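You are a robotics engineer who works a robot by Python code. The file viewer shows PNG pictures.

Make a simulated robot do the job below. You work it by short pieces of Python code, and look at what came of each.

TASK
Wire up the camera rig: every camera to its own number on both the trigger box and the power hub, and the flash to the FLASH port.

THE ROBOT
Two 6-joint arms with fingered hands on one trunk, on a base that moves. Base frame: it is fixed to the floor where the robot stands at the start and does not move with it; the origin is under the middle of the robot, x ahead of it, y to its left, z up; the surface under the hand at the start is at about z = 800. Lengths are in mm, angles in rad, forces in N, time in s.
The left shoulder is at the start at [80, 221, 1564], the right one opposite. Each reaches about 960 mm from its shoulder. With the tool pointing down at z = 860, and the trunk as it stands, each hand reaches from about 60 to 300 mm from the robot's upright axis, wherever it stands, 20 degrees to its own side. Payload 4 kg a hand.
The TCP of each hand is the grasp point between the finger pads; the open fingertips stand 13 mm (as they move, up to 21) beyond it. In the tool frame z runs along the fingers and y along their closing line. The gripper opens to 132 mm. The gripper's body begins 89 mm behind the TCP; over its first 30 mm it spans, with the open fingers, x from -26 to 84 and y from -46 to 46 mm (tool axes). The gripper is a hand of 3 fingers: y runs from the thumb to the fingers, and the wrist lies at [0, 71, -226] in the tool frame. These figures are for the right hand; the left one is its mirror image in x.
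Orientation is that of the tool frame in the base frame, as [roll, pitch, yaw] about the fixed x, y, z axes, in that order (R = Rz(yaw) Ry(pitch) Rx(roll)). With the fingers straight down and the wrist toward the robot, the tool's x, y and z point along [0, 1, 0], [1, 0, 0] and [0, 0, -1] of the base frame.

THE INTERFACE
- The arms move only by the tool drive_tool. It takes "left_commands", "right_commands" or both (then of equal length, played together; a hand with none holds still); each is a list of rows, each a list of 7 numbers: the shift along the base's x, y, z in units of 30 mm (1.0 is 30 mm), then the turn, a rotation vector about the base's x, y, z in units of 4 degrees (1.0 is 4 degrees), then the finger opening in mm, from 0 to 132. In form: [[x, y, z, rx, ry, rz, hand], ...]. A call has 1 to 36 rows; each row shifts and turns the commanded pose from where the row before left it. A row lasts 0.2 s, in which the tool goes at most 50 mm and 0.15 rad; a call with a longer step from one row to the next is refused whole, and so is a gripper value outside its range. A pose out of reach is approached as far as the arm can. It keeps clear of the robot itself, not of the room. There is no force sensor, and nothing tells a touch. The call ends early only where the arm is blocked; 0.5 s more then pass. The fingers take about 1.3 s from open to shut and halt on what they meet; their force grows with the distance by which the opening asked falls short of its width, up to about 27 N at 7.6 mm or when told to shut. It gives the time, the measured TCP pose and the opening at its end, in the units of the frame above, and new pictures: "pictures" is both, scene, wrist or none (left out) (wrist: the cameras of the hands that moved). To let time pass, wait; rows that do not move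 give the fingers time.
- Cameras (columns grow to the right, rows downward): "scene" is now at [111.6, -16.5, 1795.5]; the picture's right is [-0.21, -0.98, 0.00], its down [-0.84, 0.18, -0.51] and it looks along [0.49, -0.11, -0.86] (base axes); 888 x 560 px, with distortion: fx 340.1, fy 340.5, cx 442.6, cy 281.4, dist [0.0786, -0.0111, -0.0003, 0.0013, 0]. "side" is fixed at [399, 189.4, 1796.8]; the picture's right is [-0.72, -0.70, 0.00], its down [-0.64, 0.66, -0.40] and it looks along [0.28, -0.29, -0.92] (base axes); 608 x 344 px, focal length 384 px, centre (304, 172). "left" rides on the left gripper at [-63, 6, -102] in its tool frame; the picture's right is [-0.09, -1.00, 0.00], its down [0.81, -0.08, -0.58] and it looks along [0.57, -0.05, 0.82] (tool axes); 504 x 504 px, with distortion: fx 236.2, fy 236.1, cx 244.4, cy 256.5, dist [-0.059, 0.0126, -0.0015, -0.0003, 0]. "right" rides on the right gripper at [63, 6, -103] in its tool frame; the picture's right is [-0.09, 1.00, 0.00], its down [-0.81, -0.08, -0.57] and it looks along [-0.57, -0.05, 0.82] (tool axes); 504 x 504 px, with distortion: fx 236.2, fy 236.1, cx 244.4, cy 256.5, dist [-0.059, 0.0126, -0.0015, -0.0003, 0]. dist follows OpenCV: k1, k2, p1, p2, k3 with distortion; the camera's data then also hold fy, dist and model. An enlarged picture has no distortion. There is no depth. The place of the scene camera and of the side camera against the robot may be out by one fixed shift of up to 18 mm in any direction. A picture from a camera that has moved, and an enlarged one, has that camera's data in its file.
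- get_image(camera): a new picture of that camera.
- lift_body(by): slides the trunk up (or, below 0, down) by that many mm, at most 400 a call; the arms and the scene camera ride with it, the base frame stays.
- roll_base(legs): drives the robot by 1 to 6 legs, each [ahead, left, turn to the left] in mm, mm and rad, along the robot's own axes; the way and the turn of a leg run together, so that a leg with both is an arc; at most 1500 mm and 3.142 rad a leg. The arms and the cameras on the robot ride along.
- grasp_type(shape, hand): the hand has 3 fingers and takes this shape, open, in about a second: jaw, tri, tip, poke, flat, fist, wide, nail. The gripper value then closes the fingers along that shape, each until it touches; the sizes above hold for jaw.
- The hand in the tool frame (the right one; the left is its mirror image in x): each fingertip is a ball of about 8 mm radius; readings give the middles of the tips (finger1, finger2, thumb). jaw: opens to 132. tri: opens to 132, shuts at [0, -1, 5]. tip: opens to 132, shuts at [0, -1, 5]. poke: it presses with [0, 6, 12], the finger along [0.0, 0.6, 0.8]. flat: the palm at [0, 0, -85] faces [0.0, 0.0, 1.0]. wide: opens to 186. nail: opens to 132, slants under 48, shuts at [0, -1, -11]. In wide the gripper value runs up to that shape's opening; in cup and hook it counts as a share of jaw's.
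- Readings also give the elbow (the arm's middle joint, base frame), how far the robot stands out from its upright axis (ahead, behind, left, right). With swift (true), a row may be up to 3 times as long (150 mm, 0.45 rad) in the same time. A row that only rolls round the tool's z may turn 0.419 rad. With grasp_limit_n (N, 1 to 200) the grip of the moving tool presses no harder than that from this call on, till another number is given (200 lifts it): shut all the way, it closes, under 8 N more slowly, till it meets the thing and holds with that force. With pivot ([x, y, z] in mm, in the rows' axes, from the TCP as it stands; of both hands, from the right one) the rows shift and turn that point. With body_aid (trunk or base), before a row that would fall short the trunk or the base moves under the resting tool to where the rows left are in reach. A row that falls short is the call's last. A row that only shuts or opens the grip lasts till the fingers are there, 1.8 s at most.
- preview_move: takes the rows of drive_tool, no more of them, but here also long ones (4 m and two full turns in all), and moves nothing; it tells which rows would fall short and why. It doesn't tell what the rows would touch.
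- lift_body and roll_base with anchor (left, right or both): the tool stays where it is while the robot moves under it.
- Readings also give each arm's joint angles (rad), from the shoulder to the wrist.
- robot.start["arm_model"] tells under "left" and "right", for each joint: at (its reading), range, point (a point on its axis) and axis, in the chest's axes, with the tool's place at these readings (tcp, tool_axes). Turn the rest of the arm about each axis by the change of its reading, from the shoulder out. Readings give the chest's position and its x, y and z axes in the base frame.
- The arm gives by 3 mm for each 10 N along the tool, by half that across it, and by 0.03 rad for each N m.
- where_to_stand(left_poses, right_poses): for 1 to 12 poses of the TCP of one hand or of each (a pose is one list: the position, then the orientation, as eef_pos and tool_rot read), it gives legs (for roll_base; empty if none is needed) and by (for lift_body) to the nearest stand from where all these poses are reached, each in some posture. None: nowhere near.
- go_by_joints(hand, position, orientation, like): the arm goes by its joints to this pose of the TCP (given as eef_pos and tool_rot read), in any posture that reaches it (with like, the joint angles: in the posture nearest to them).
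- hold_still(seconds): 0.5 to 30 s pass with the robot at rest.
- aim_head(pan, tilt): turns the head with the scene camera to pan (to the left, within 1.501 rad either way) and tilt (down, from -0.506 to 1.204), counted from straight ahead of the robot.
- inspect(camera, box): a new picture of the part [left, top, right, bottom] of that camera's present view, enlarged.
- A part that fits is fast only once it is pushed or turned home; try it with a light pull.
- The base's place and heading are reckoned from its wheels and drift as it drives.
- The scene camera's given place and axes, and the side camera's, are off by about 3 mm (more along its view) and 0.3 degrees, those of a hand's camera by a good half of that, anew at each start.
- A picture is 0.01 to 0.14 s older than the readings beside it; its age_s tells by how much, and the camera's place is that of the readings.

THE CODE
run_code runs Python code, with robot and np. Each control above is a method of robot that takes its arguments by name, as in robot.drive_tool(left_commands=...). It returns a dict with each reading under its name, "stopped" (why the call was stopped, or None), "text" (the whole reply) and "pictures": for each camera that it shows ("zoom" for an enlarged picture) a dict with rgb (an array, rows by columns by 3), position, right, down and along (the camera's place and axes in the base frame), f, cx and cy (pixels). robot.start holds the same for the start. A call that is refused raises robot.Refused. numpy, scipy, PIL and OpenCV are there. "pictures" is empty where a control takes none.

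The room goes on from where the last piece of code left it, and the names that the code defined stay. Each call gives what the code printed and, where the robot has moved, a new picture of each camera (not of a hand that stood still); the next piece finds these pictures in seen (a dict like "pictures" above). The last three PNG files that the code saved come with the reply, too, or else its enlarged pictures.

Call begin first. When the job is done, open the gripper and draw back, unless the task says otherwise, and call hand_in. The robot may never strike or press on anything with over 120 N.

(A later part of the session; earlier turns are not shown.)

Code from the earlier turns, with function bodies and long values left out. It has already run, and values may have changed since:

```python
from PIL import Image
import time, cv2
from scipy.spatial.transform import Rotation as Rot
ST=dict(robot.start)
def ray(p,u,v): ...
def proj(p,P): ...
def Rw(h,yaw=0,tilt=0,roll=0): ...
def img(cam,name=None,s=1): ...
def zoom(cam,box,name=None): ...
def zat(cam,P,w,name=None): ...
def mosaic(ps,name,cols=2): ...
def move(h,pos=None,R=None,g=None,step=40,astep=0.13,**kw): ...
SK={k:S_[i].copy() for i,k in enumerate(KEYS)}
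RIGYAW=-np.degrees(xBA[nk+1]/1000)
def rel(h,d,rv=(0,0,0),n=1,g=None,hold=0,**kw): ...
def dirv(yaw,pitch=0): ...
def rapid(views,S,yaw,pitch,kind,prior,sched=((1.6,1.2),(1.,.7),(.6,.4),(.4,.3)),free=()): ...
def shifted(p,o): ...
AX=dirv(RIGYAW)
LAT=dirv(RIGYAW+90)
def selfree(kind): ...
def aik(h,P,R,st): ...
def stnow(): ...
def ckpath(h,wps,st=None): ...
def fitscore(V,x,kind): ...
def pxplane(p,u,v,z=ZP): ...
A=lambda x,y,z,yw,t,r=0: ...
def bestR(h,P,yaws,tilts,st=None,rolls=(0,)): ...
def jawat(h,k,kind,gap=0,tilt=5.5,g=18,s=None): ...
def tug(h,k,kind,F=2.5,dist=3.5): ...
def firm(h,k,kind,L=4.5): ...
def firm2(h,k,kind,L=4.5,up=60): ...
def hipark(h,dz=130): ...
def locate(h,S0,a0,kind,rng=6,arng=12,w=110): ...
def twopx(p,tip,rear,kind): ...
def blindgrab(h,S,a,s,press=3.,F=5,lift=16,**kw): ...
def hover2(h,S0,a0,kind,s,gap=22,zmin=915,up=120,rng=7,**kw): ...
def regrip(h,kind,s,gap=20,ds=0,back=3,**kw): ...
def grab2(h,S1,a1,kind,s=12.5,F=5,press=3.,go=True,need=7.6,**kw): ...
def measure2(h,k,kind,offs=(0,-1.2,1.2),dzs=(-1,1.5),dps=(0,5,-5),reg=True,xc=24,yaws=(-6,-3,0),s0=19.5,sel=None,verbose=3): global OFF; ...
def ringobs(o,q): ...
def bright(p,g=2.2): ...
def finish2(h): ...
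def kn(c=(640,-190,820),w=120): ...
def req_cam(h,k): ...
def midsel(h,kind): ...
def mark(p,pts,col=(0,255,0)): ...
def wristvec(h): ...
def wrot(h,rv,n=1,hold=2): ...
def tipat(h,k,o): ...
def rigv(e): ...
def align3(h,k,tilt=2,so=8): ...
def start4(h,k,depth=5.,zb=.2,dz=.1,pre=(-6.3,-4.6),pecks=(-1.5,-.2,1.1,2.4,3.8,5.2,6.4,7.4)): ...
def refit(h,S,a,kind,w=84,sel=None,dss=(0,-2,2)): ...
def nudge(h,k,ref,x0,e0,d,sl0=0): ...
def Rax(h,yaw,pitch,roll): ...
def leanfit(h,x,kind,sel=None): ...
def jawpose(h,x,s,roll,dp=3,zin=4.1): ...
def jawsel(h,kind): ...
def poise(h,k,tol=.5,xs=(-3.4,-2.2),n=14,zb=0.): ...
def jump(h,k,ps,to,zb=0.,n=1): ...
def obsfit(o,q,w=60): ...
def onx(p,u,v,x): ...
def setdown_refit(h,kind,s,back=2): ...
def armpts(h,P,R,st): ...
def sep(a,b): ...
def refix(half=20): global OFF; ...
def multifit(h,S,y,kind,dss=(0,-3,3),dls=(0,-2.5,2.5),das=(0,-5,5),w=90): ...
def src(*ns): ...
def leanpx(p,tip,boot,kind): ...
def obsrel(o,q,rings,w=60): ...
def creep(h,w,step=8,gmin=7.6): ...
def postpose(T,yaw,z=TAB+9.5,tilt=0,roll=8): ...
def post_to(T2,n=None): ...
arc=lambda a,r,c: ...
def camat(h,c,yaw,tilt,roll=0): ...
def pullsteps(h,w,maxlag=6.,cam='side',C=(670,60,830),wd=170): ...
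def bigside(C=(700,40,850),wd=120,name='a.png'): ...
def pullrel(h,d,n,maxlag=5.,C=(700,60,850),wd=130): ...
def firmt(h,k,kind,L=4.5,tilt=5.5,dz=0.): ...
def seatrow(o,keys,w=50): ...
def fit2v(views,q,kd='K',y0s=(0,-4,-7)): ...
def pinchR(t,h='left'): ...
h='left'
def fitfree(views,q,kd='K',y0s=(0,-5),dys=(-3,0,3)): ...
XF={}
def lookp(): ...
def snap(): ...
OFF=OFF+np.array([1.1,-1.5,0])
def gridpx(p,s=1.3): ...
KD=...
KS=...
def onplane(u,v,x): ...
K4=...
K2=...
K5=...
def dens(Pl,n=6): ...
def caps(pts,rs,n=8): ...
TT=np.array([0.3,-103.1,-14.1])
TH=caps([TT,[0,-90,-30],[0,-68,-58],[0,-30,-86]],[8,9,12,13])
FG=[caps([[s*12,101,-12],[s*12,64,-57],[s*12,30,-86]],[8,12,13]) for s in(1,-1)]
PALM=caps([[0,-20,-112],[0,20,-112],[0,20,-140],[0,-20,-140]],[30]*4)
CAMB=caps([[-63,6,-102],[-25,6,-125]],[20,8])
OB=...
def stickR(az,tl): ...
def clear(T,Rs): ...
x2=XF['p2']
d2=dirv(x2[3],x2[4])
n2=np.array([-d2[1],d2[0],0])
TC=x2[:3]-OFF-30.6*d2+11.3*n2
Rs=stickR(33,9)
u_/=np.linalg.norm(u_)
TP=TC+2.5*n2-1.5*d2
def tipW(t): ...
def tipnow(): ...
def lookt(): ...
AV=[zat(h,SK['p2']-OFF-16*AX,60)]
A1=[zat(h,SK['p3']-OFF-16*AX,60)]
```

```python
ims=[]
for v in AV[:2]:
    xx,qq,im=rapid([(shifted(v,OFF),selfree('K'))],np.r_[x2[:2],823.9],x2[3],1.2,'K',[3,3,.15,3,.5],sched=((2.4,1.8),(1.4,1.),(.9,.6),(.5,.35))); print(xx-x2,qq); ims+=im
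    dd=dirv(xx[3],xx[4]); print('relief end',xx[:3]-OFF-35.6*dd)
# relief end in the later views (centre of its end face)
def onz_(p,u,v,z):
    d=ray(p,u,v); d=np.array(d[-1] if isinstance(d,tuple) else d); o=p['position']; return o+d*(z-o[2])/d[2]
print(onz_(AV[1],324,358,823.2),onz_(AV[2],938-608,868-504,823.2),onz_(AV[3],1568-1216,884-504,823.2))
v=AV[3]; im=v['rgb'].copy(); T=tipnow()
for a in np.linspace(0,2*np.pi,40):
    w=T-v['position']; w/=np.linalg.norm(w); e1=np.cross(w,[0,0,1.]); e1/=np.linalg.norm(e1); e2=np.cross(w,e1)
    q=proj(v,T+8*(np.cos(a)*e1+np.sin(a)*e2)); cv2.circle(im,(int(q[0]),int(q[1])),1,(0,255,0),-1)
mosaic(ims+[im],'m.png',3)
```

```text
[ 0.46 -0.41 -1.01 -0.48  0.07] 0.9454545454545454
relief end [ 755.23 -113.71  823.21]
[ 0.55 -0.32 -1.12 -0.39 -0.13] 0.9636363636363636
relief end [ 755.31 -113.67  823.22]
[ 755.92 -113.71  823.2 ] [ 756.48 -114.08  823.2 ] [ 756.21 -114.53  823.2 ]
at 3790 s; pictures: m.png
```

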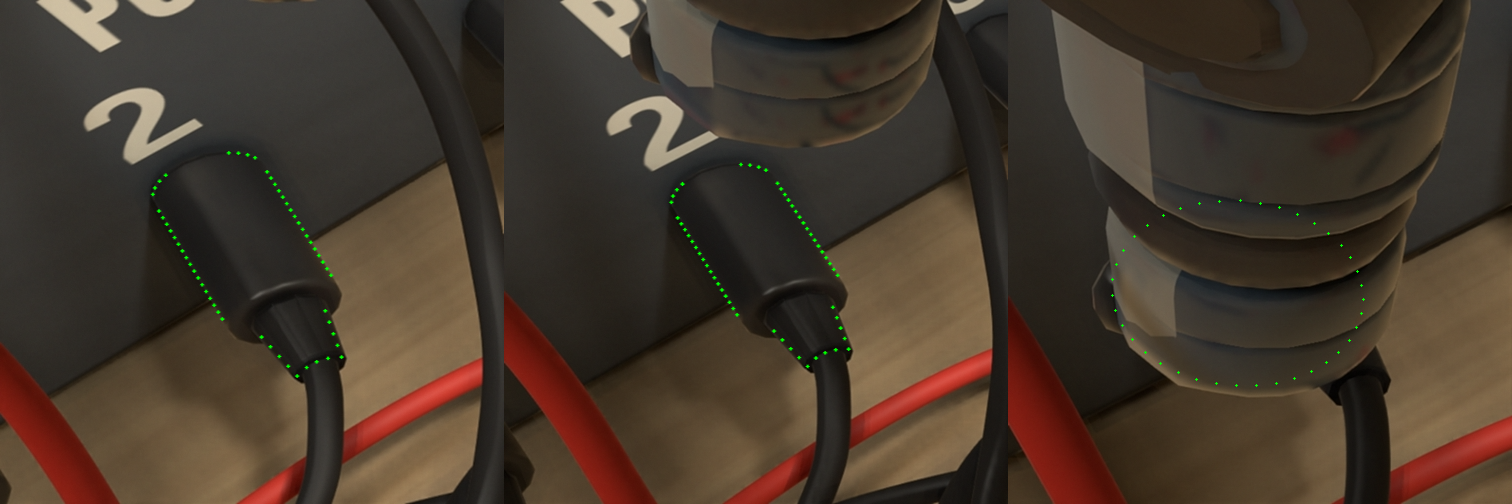

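```python
d2=dirv(xx[3],xx[4]); n2=np.array([-d2[1],d2[0],0]); F2=xx[:3]-OFF
TC=F2-30.8*d2+11.6*n2; TC[2]=823.4; TP=TC+2.3*n2-1.5*d2; print(TC,TP)
def tipto(T,n=2,tol=.6,it=4):
    for i in range(it):
        d=T-tipnow()
        if np.linalg.norm(d)<tol: break
        rel(h,d,n=n if i==0 else 1,hold=3)
    print('tip err',tipnow()-T, ST['left_fingertips'][2])
tipto(TP-14*u_+[0,0,1],n=3,tol=1,it=2); tipto(TP,n=3,it=2)
REND=F2-35.6*d2
def lookr():
    v=zat(h,REND,60); im=v['rgb'].copy()
    for Pm,c in ((REND,(0,255,0)),(F2+[.8,-.3,0]-35.6*AX,(0,200,255))):
        q=proj(v,Pm); cv2.circle(im,(int(q[0]),int(q[1])),3,c,-1)
    return [im,zat('side',SK['p2']-20*AX,40)]
L0=lookr(); mosaic(L0+[img(h),zat('side',SK['p2']-25*AX+[0,0,40],80)],'m.png',2)
```

```text
[ 761.39 -102.69  823.4 ] [ 760.16 -100.24  823.38]
tip err [0.08 0.23 0.99] [0.3, -103.1, -14.1]
tip err [-0.51 -0.43 -0.53] [0.3, -103.1, -14.1]
at 3795 s; pictures: scene, left, side, m.png
```

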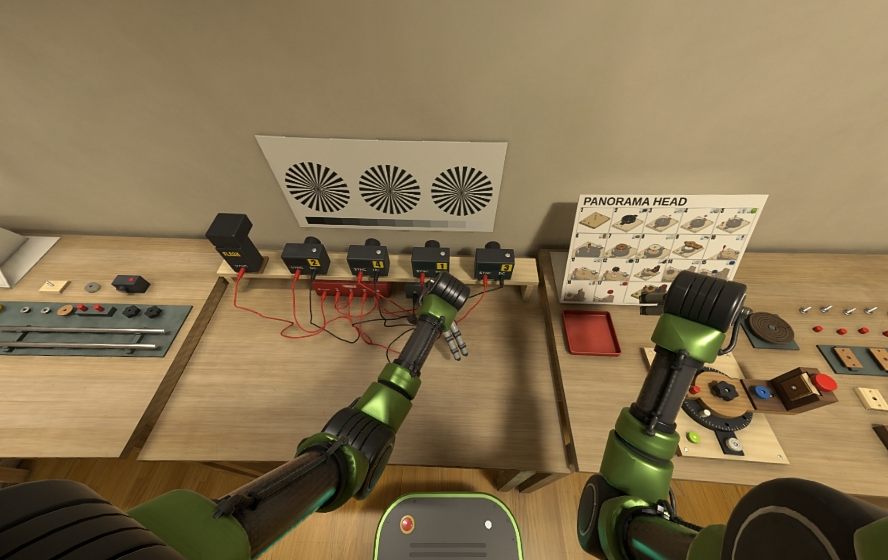

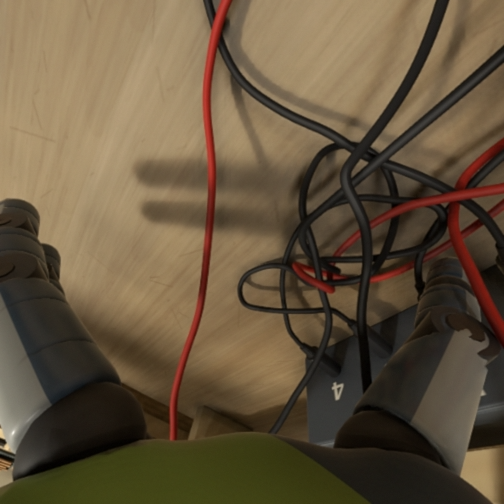

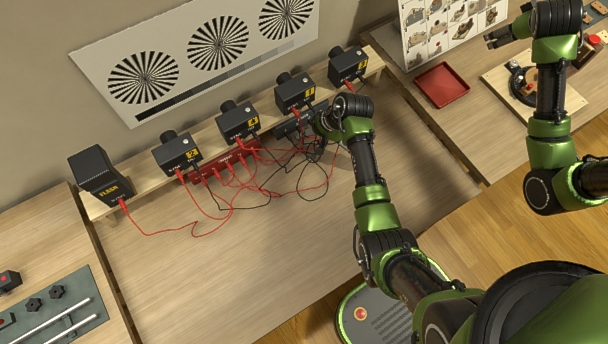

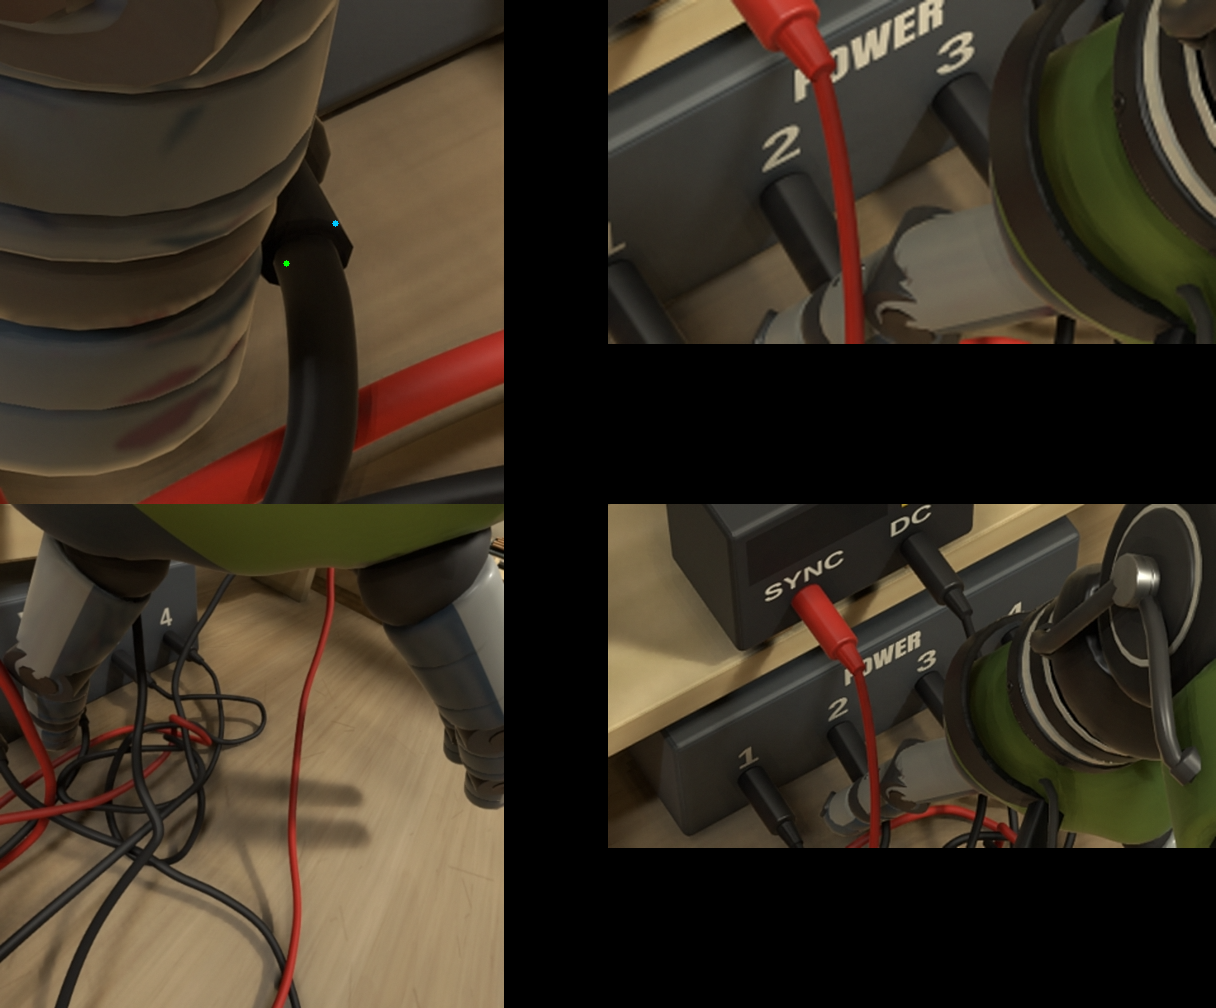

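```python
seq=[L0[0]]; sds=[L0[1]]
for d in ([1.2,-1.8,0.3],[0.5,-1.5,0],[0.3,-1.3,0]):
    rel(h,d,n=2,hold=3); print(tipnow()-TC,ST['left_fingertips'][2]); l=lookr(); seq.append(l[0]); sds.append(l[1])
mosaic(seq+[s['rgb'][:,50:554] for s in sds],'m.png',4)
Image.open('m.png').resize((1800,900)).save('m.png')
```

```text
[-0.14  2.04  0.63] [0.3, -103.1, -14.1]
[ 0.96 -0.19  0.45] [0.0, -104.2, -14.5]
[2.68 0.34 1.01] [0.0, -105.1, -15.0]
at 3799 s; pictures: scene, left, side, m.png
```

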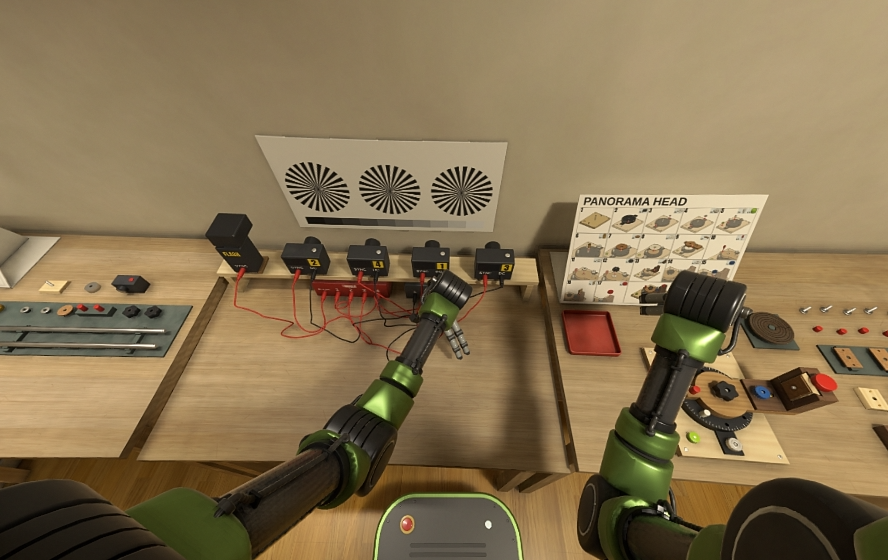

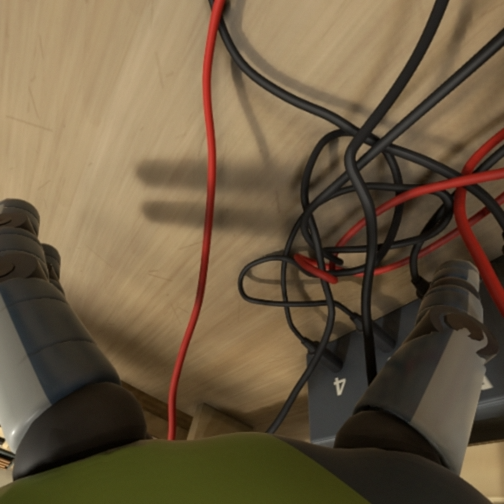

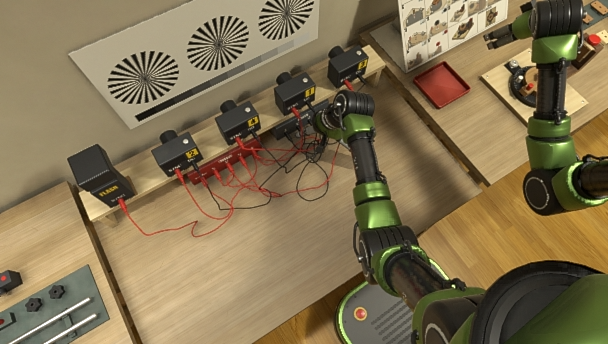

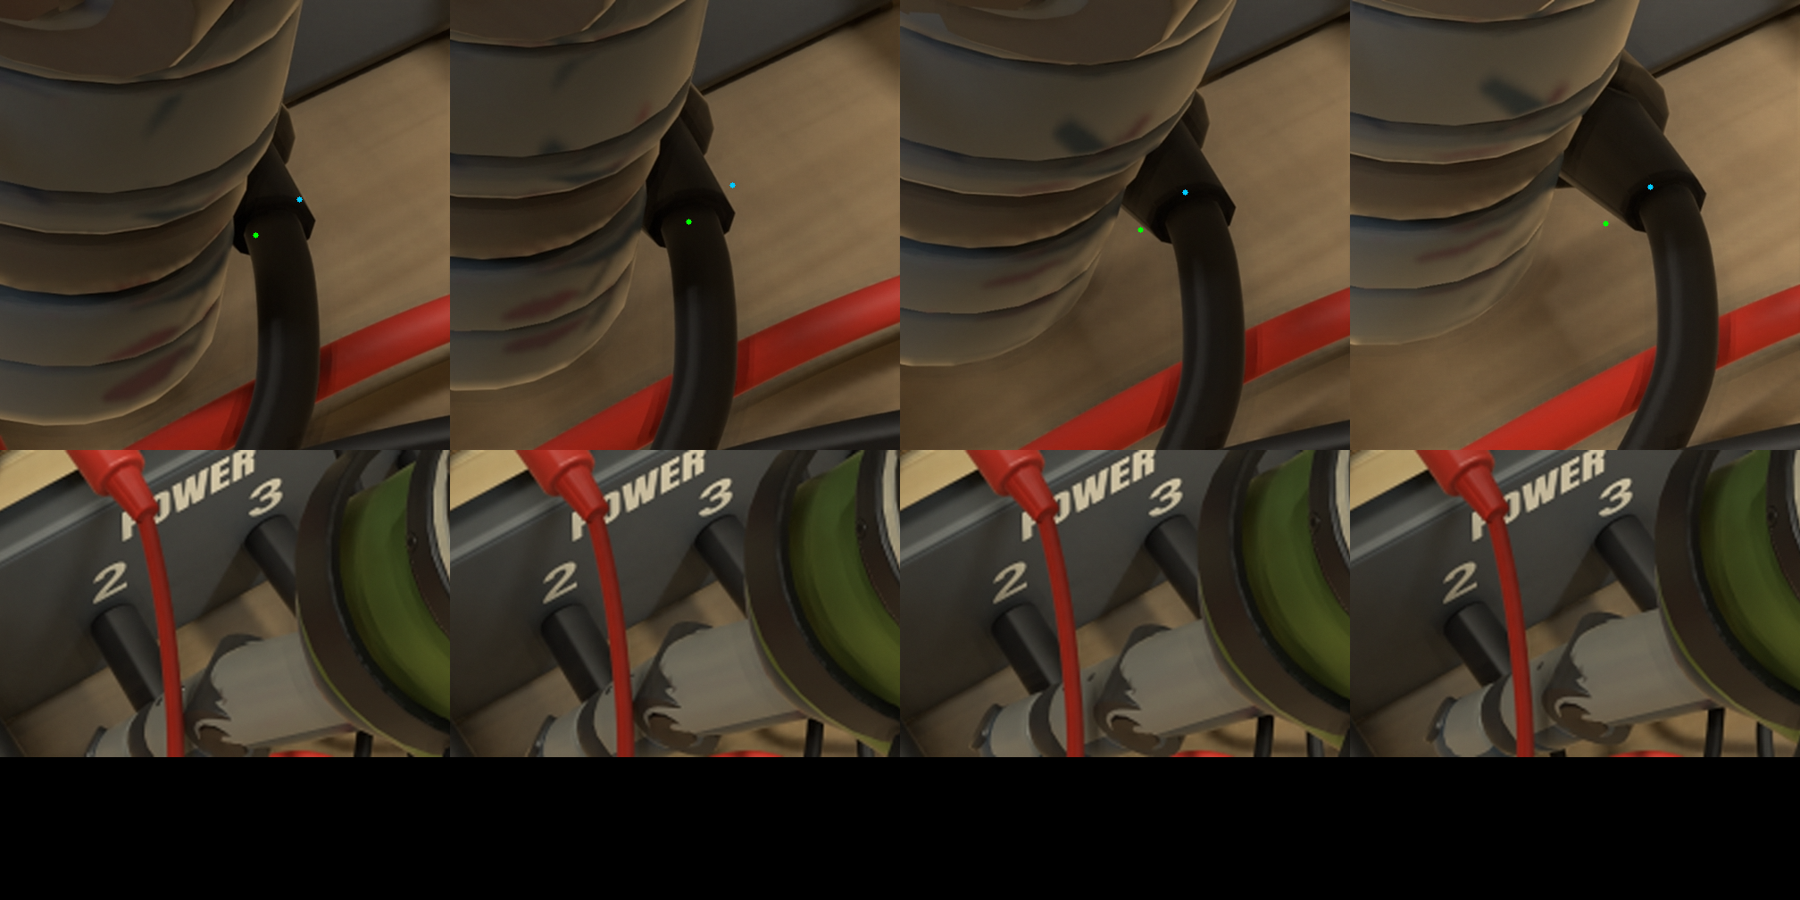

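```python
def sidefit(v,q,sel,x0=None):
    best=None
    for dx in (-2,0,2):
      for dy in (-2,0,2):
        x,qq,im=rapid([(v,sel)],SK[q]+[dx,dy,0],RIGYAW-3,0.5,'K',[4,4,.05,8,.05],sched=((2.4,1.8),(1.4,1.),(.9,.7))); sc=fitscore([(v,sel)],x,'K')[0]+.3*qq
        if best is None or sc>best[0]: best=(sc,x,im[0])
    sc,x,im=best; print(q,(x[:3]-SK[q]).round(2),'yaw %.1f sc %.2f'%(x[3]-RIGYAW,sc)); return im
sel=[('body',1,-1.5,-15),('body',-1,-1.5,-15),('front',[-70,-58,-46,-35,-20,0,20,35,46,58,70])]
ims=[sidefit(s,'p2',sel) for s in sds]; ims.append(sidefit(sds[3],'p3',sel))
v=zat('side',SK['p1']-20*AX,40); ims.append(sidefit(v,'p1',sel))
a=sds[0]['rgb'].astype(float).mean(2); b=sds[3]['rgb'].astype(float).mean(2)
an=np.clip(np.dstack([a,b,b])*2,0,255).astype(np.uint8)
mosaic(ims+[an],'m.png',3)
```

```text
p2 [ 3.25 -3.17  0.  ] yaw -19.9 sc 0.81
p2 [ 3.25 -3.16  0.  ] yaw -19.8 sc 0.82
p2 [ 2.63 -2.9   0.  ] yaw -20.2 sc 0.85
p2 [ 2.62 -2.84  0.  ] yaw -20.1 sc 0.86
p3 [-1.24 -2.87 -0.  ] yaw -4.7 sc 0.59
p1 [ 1.73 -2.51  0.  ] yaw -4.1 sc 0.38
at 3799 s; pictures: m.png
```

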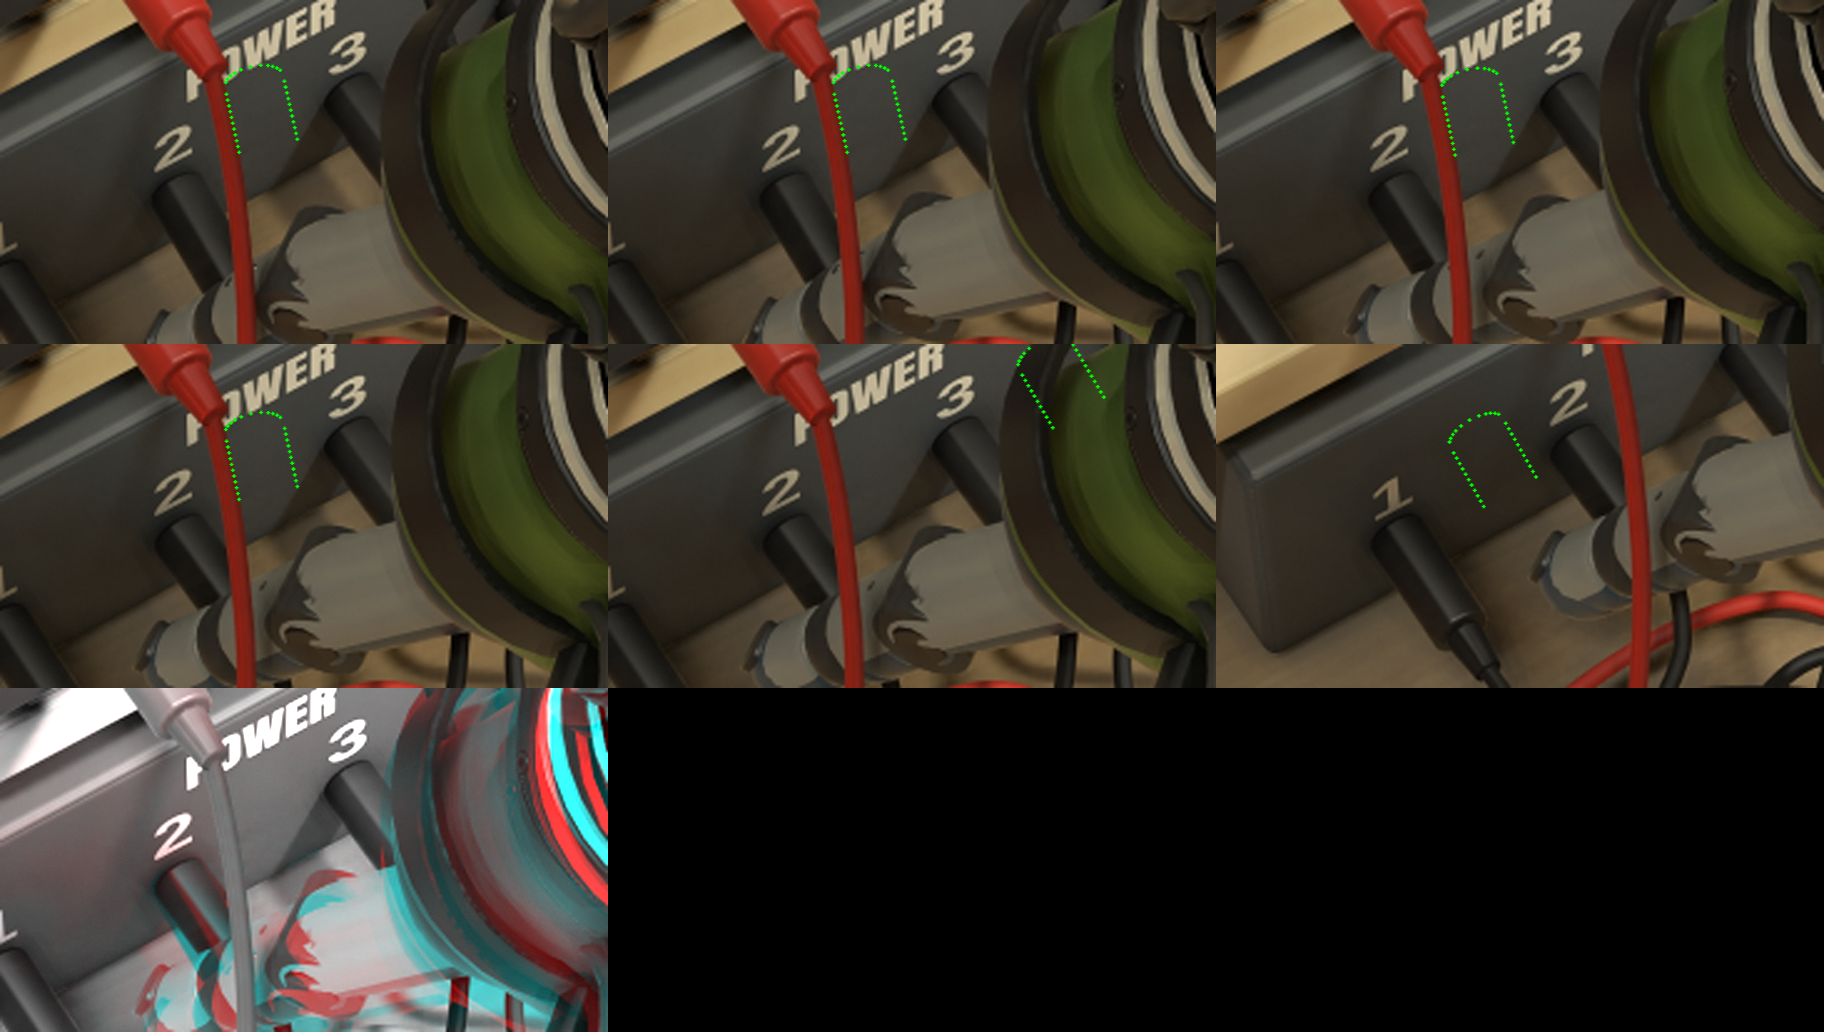

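```python
so=SK['p1']-onz_(v,182,193,823.8); print(so)
ims=[sidefit(shifted(v,so),'p1',selfree('K')),sidefit(shifted(v,so),'p1',sel),sidefit(shifted(sds[3],so),'p3',sel)]+[sidefit(shifted(s,so),'p2',sel) for s in sds]
mosaic(ims,'m.png',3)
```

```text
[ 10.67 -22.7   -0.  ]
p1 [ 1.08 -0.13 -0.01] yaw -0.5 sc 1.18
p1 [ 0.94 -0.12 -0.  ] yaw -0.5 sc 1.16
p3 [ 2.53 -0.54 -0.  ] yaw 1.1 sc 1.08
p2 [ 0.54  0.15 -0.  ] yaw -3.9 sc 1.15
p2 [ 0.48  0.13 -0.  ] yaw -3.7 sc 1.16
p2 [ 0.53  0.03 -0.  ] yaw -1.4 sc 1.15
p2 [ 0.46 -0.32 -0.  ] yaw 2.3 sc 1.14
at 3799 s; pictures: m.png
```

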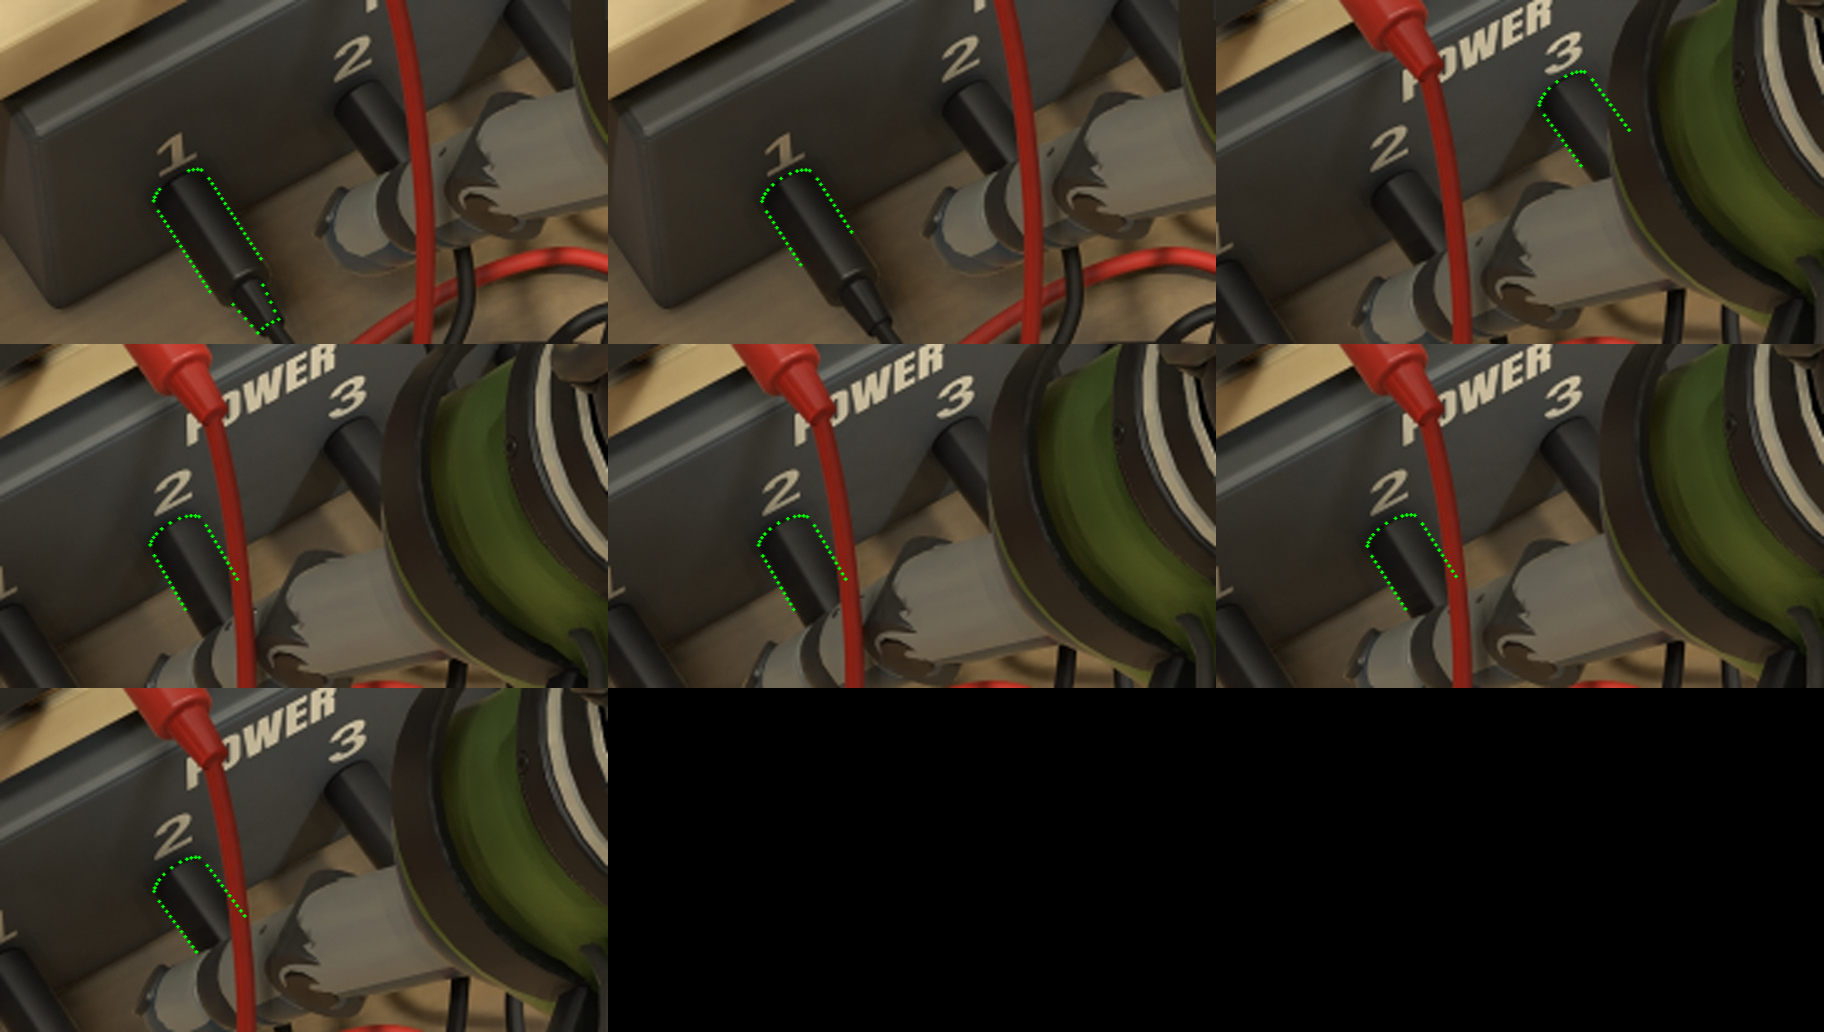

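```python
def meas():
    s=zat('side',SK['p2']-20*AX,40); im=sidefit(shifted(s,so),'p2',sel); print('   tip',(tipnow()-TC).round(1),ST['left_fingertips'][2]); return [im[:,50:554],zat(h,REND,70)['rgb']]
M_=[]
for d in ([0.8,0.6,0],[1.5,0.2,0],[1.5,0,0]):
    rel(h,d,n=2,hold=3); M_.append(meas())
mosaic([m[0] for m in M_]+[m[1] for m in M_],'m.png',3)
```

```text
p2 [ 0.47 -0.26 -0.  ] yaw 2.2 sc 1.14
   tip [ 1.3 -0.3  1.9] [-0.5, -102.7, -15.3]
p2 [ 0.46 -0.29 -0.  ] yaw 1.2 sc 1.14
   tip [2.7 0.5 2.1] [-0.5, -102.7, -15.3]
p2 [ 0.48 -0.24 -0.  ] yaw 1.8 sc 1.14
   tip [3.5 0.2 1.6] [-0.5, -102.7, -15.3]
at 3802 s; pictures: scene, left, side, m.png
```

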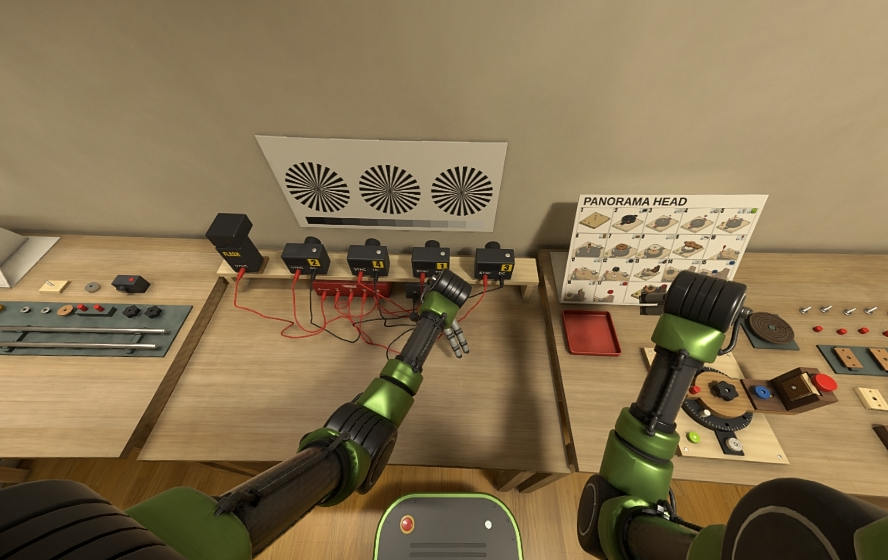

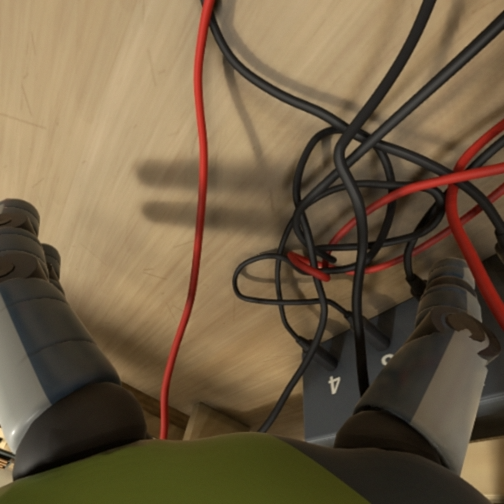

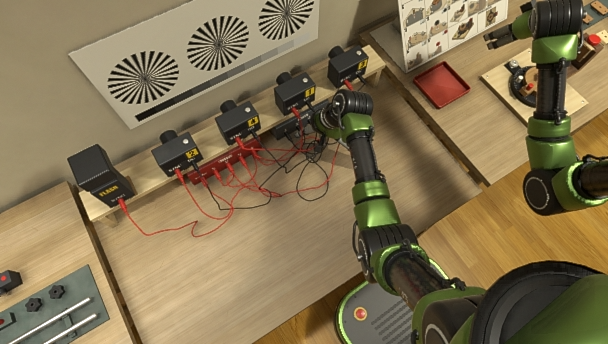

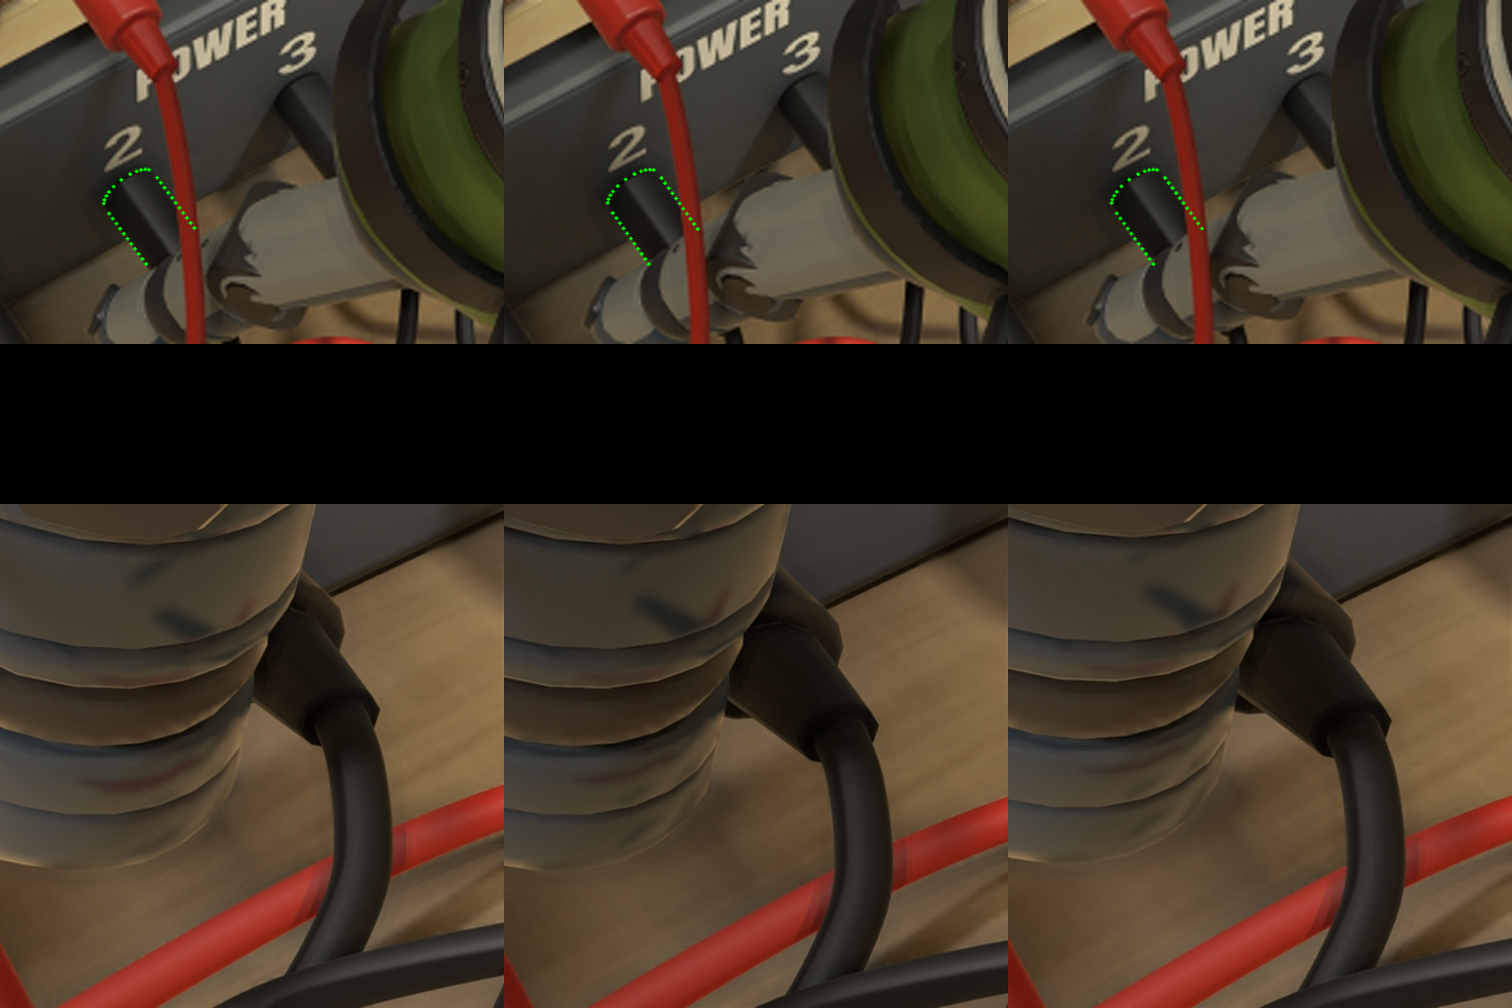

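```python
def circ(im,v,T,r,c):
    w=T-v['position']; w/=np.linalg.norm(w); e1=np.cross(w,[0,0,1.]); e1/=np.linalg.norm(e1); e2=np.cross(w,e1)
    for a in np.linspace(0,2*np.pi,40):
        q=proj(v,T+r*(np.cos(a)*e1+np.sin(a)*e2)); cv2.circle(im,(int(q[0]),int(q[1])),1,c,-1)
s=shifted(zat('side',SK['p2']-45*AX+[0,18,0],30),so); im=s['rgb'].copy()
Fs=SK['p2']+[.47,-.25,0]; ds=dirv(RIGYAW+1.5,0); ns=np.array([-ds[1],ds[0],0])
for sg in (1,-1):
    for t,r in [(0,5.9),(5,5.9),(10,5.9),(15,5.9),(20,5.9),(25,5.9),(25,3.8),(30,3),(35.6,2.3)]:
        q=proj(s,Fs-t*ds+sg*r*ns); cv2.circle(im,(int(q[0]),int(q[1])),2,(0,255,0),-1)
hoff=Fs-(F2+[0,-.4,0]); print('hand->side frame',hoff)
T=tipnow()+hoff; circ(im,s,T,8,(0,200,255)); print('tip: s %.1f lat %.1f z %.1f'%((Fs-T)@ds,(T-Fs)@ns,T[2]-Fs[2]))
v=zat(h,REND,90); im2=v['rgb'].copy(); circ(im2,v,tipnow(),8,(0,200,255))
for sg in (1,-1):
    for t,r in [(0,5.9),(5,5.9),(10,5.9),(15,5.9),(20,5.9),(25,5.9),(25,3.8),(30,3),(35.6,2.3)]:
        q=proj(v,Fs-hoff-t*ds+sg*r*ns); cv2.circle(im2,(int(q[0]),int(q[1])),2,(0,255,0),-1)
mosaic([np.array(Image.fromarray(im).resize((912,516))),im2],'m.png',2)
```

```text
hand->side frame [ 6.86 -4.93 -0.02]
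tip: s 25.6 lat 15.9 z 1.2
at 3802 s; pictures: m.png
```

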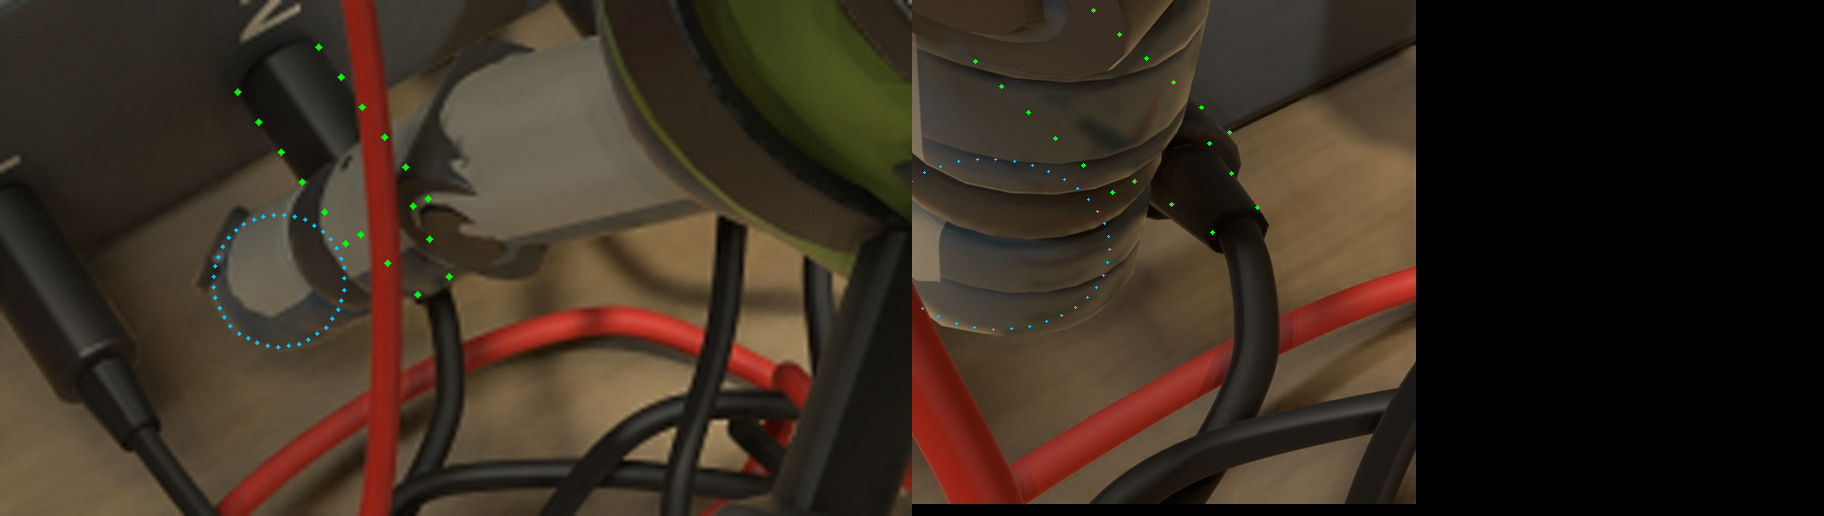

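```python
rel(h,[-2,2,0],n=2,hold=1)
for t in (14,40,80,120): 
    d=tipW(t)-tipnow(); rel(h,d,n=max(2,int(np.linalg.norm(d)/8)),hold=2)
AV2=[zat(h,SK['p2']-OFF-16*AX,70)]
xx,qq,im=rapid([(shifted(AV2[0],OFF),selfree('K'))],np.r_[xx[:2],823.9],RIGYAW+1,1.2,'K',[3,3,.15,4,1.5],sched=((2.4,1.8),(1.4,1.),(.9,.6),(.5,.35))); print(xx[:3]-SK['p2'],xx[3]-RIGYAW,xx[4],qq)
i2=sidefit(shifted(zat('side',SK['p2']-35*AX+[0,18,0],40),so),'p2',sel)
TCr=F2+[0,-.4,0]-31.5*AX-13*LAT; TCr[2]=823.5
for az in (-15,-8,0,8,15):
    for tl in (6,12):
        Rr=stickR(az,tl); ur=Rr@np.array([0,-.66,.75]); print(az,tl,clear(TCr,Rr),clear(TCr-50*ur,Rr),round(min(aik(h,TCr-t*ur-Rr@TT,Rr,stnow())[0] for t in (0,120)),2))
mosaic([im[0],i2,zat('side',SK['p2']-25*AX+[0,0,40],90)],'m.png',3)
```

```text
[-2.4  -1.34  0.15] 0.32152294931865816 1.8212016560456508 0.9636363636363636
p2 [ 0.9  -0.26 -0.  ] yaw 0.0 sc 1.07
-15 6 {'th-c1d': 4, 'th-c1s': 10, 'th-p2c': 7, 'th-t4': 7} {'th-c1d': 6, 'th-c1s': 14} -0.12
-15 12 {'th-c1d': 6, 'th-c1s': 9, 'th-p2c': 7, 'th-t4': 7} {'th-c1d': 8, 'th-c1s': 13} -0.12
-8 6 {'th-c1d': 0, 'th-c1s': 13, 'th-p2c': 7, 'th-t4': 7} {'th-c1d': 3} 0.06
-8 12 {'th-c1d': 2, 'th-c1s': 13, 'th-p2c': 7, 'th-t4': 7} {'th-c1d': 5} 0.04
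0 6 {'th-c1d': -4, 'th-p2c': 7, 'th-t4': 7} {'th-c1d': -1} 0.25
0 12 {'th-c1d': -1, 'th-p2c': 7, 'th-t4': 7} {'th-c1d': 2} 0.21
8 6 {'th-c1d': -8, 'th-p2c': 7, 'th-t4': 7} {'th-c1d': -5} 0.36
8 12 {'th-c1d': -5, 'th-p2c': 7, 'th-t4': 7} {'th-c1d': -2} 0.38
15 6 {'th-c1d': -11, 'th-p2c': 7, 'th-t4': 7} {'th-c1d': -9} 0.4
15 12 {'th-c1d': -8, 'th-p2c': 7, 'th-t4': 7} {'th-c1d': -5} 0.37
at 3808 s; pictures: scene, left, side, m.png
```

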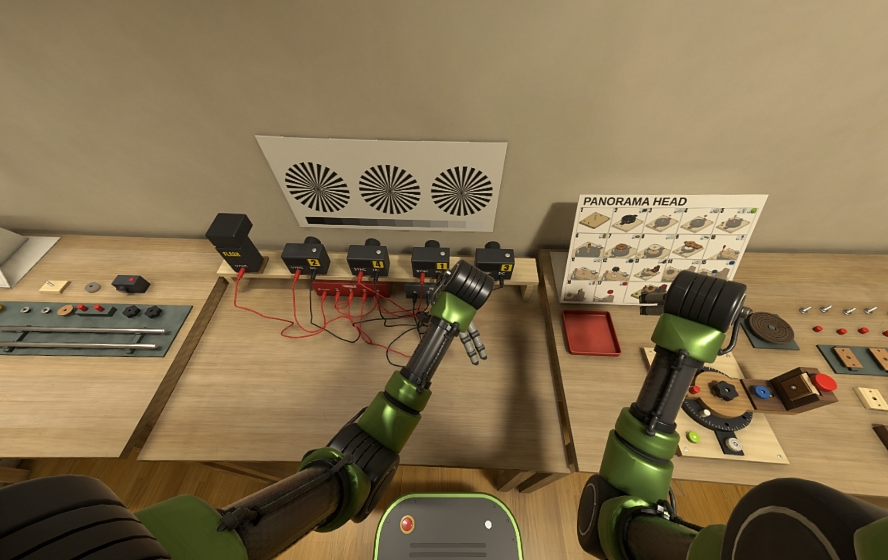

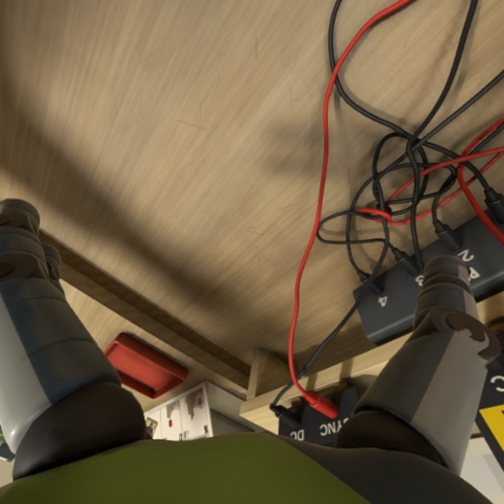

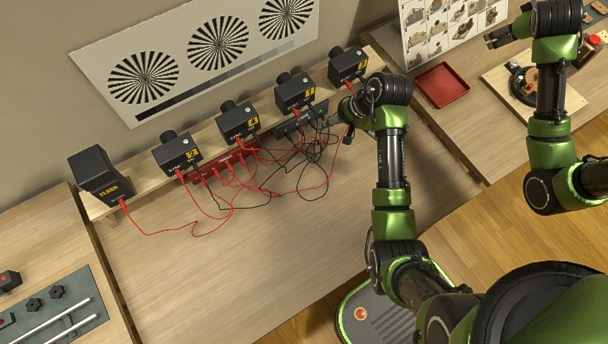

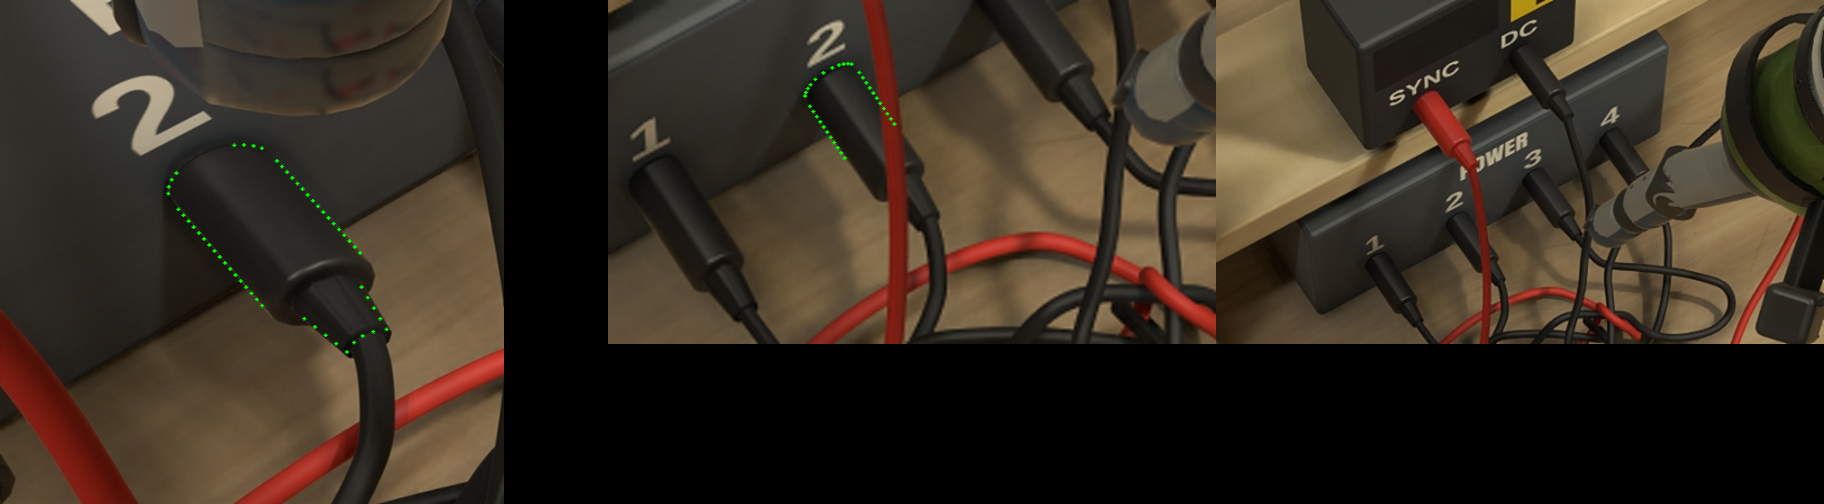

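```python
move(h,tipW(200)-Rs@TT,Rs,step=20)
VV={q:[] for q in ('p1','p2','p3','p4')}
for cc,yw,tl in [((640,0,1075),-50,5),((640,-70,1085),-25,5),((610,-130,1075),-5,10)]:
    Pq_,Rq_=camat(h,cc,yw,tl); m=ckpath(h,[(Pq_,Rq_)])[0]; W=np.r_[TH[0],FG[0][0],FG[1][0]]@Rq_.T+Pq_; print(Pq_,m,W[:,0].max().round(),W[:,2].min().round())
```

```text
[692.15 -49.81 978.23] 0.15 771.0 989.0
[708.31 -93.11 988.23] 0.12 751.0 999.0
[ 690.23 -129.06  984.85] -0.01 697.0 995.0
at 3810 s; pictures: scene, left, side
```

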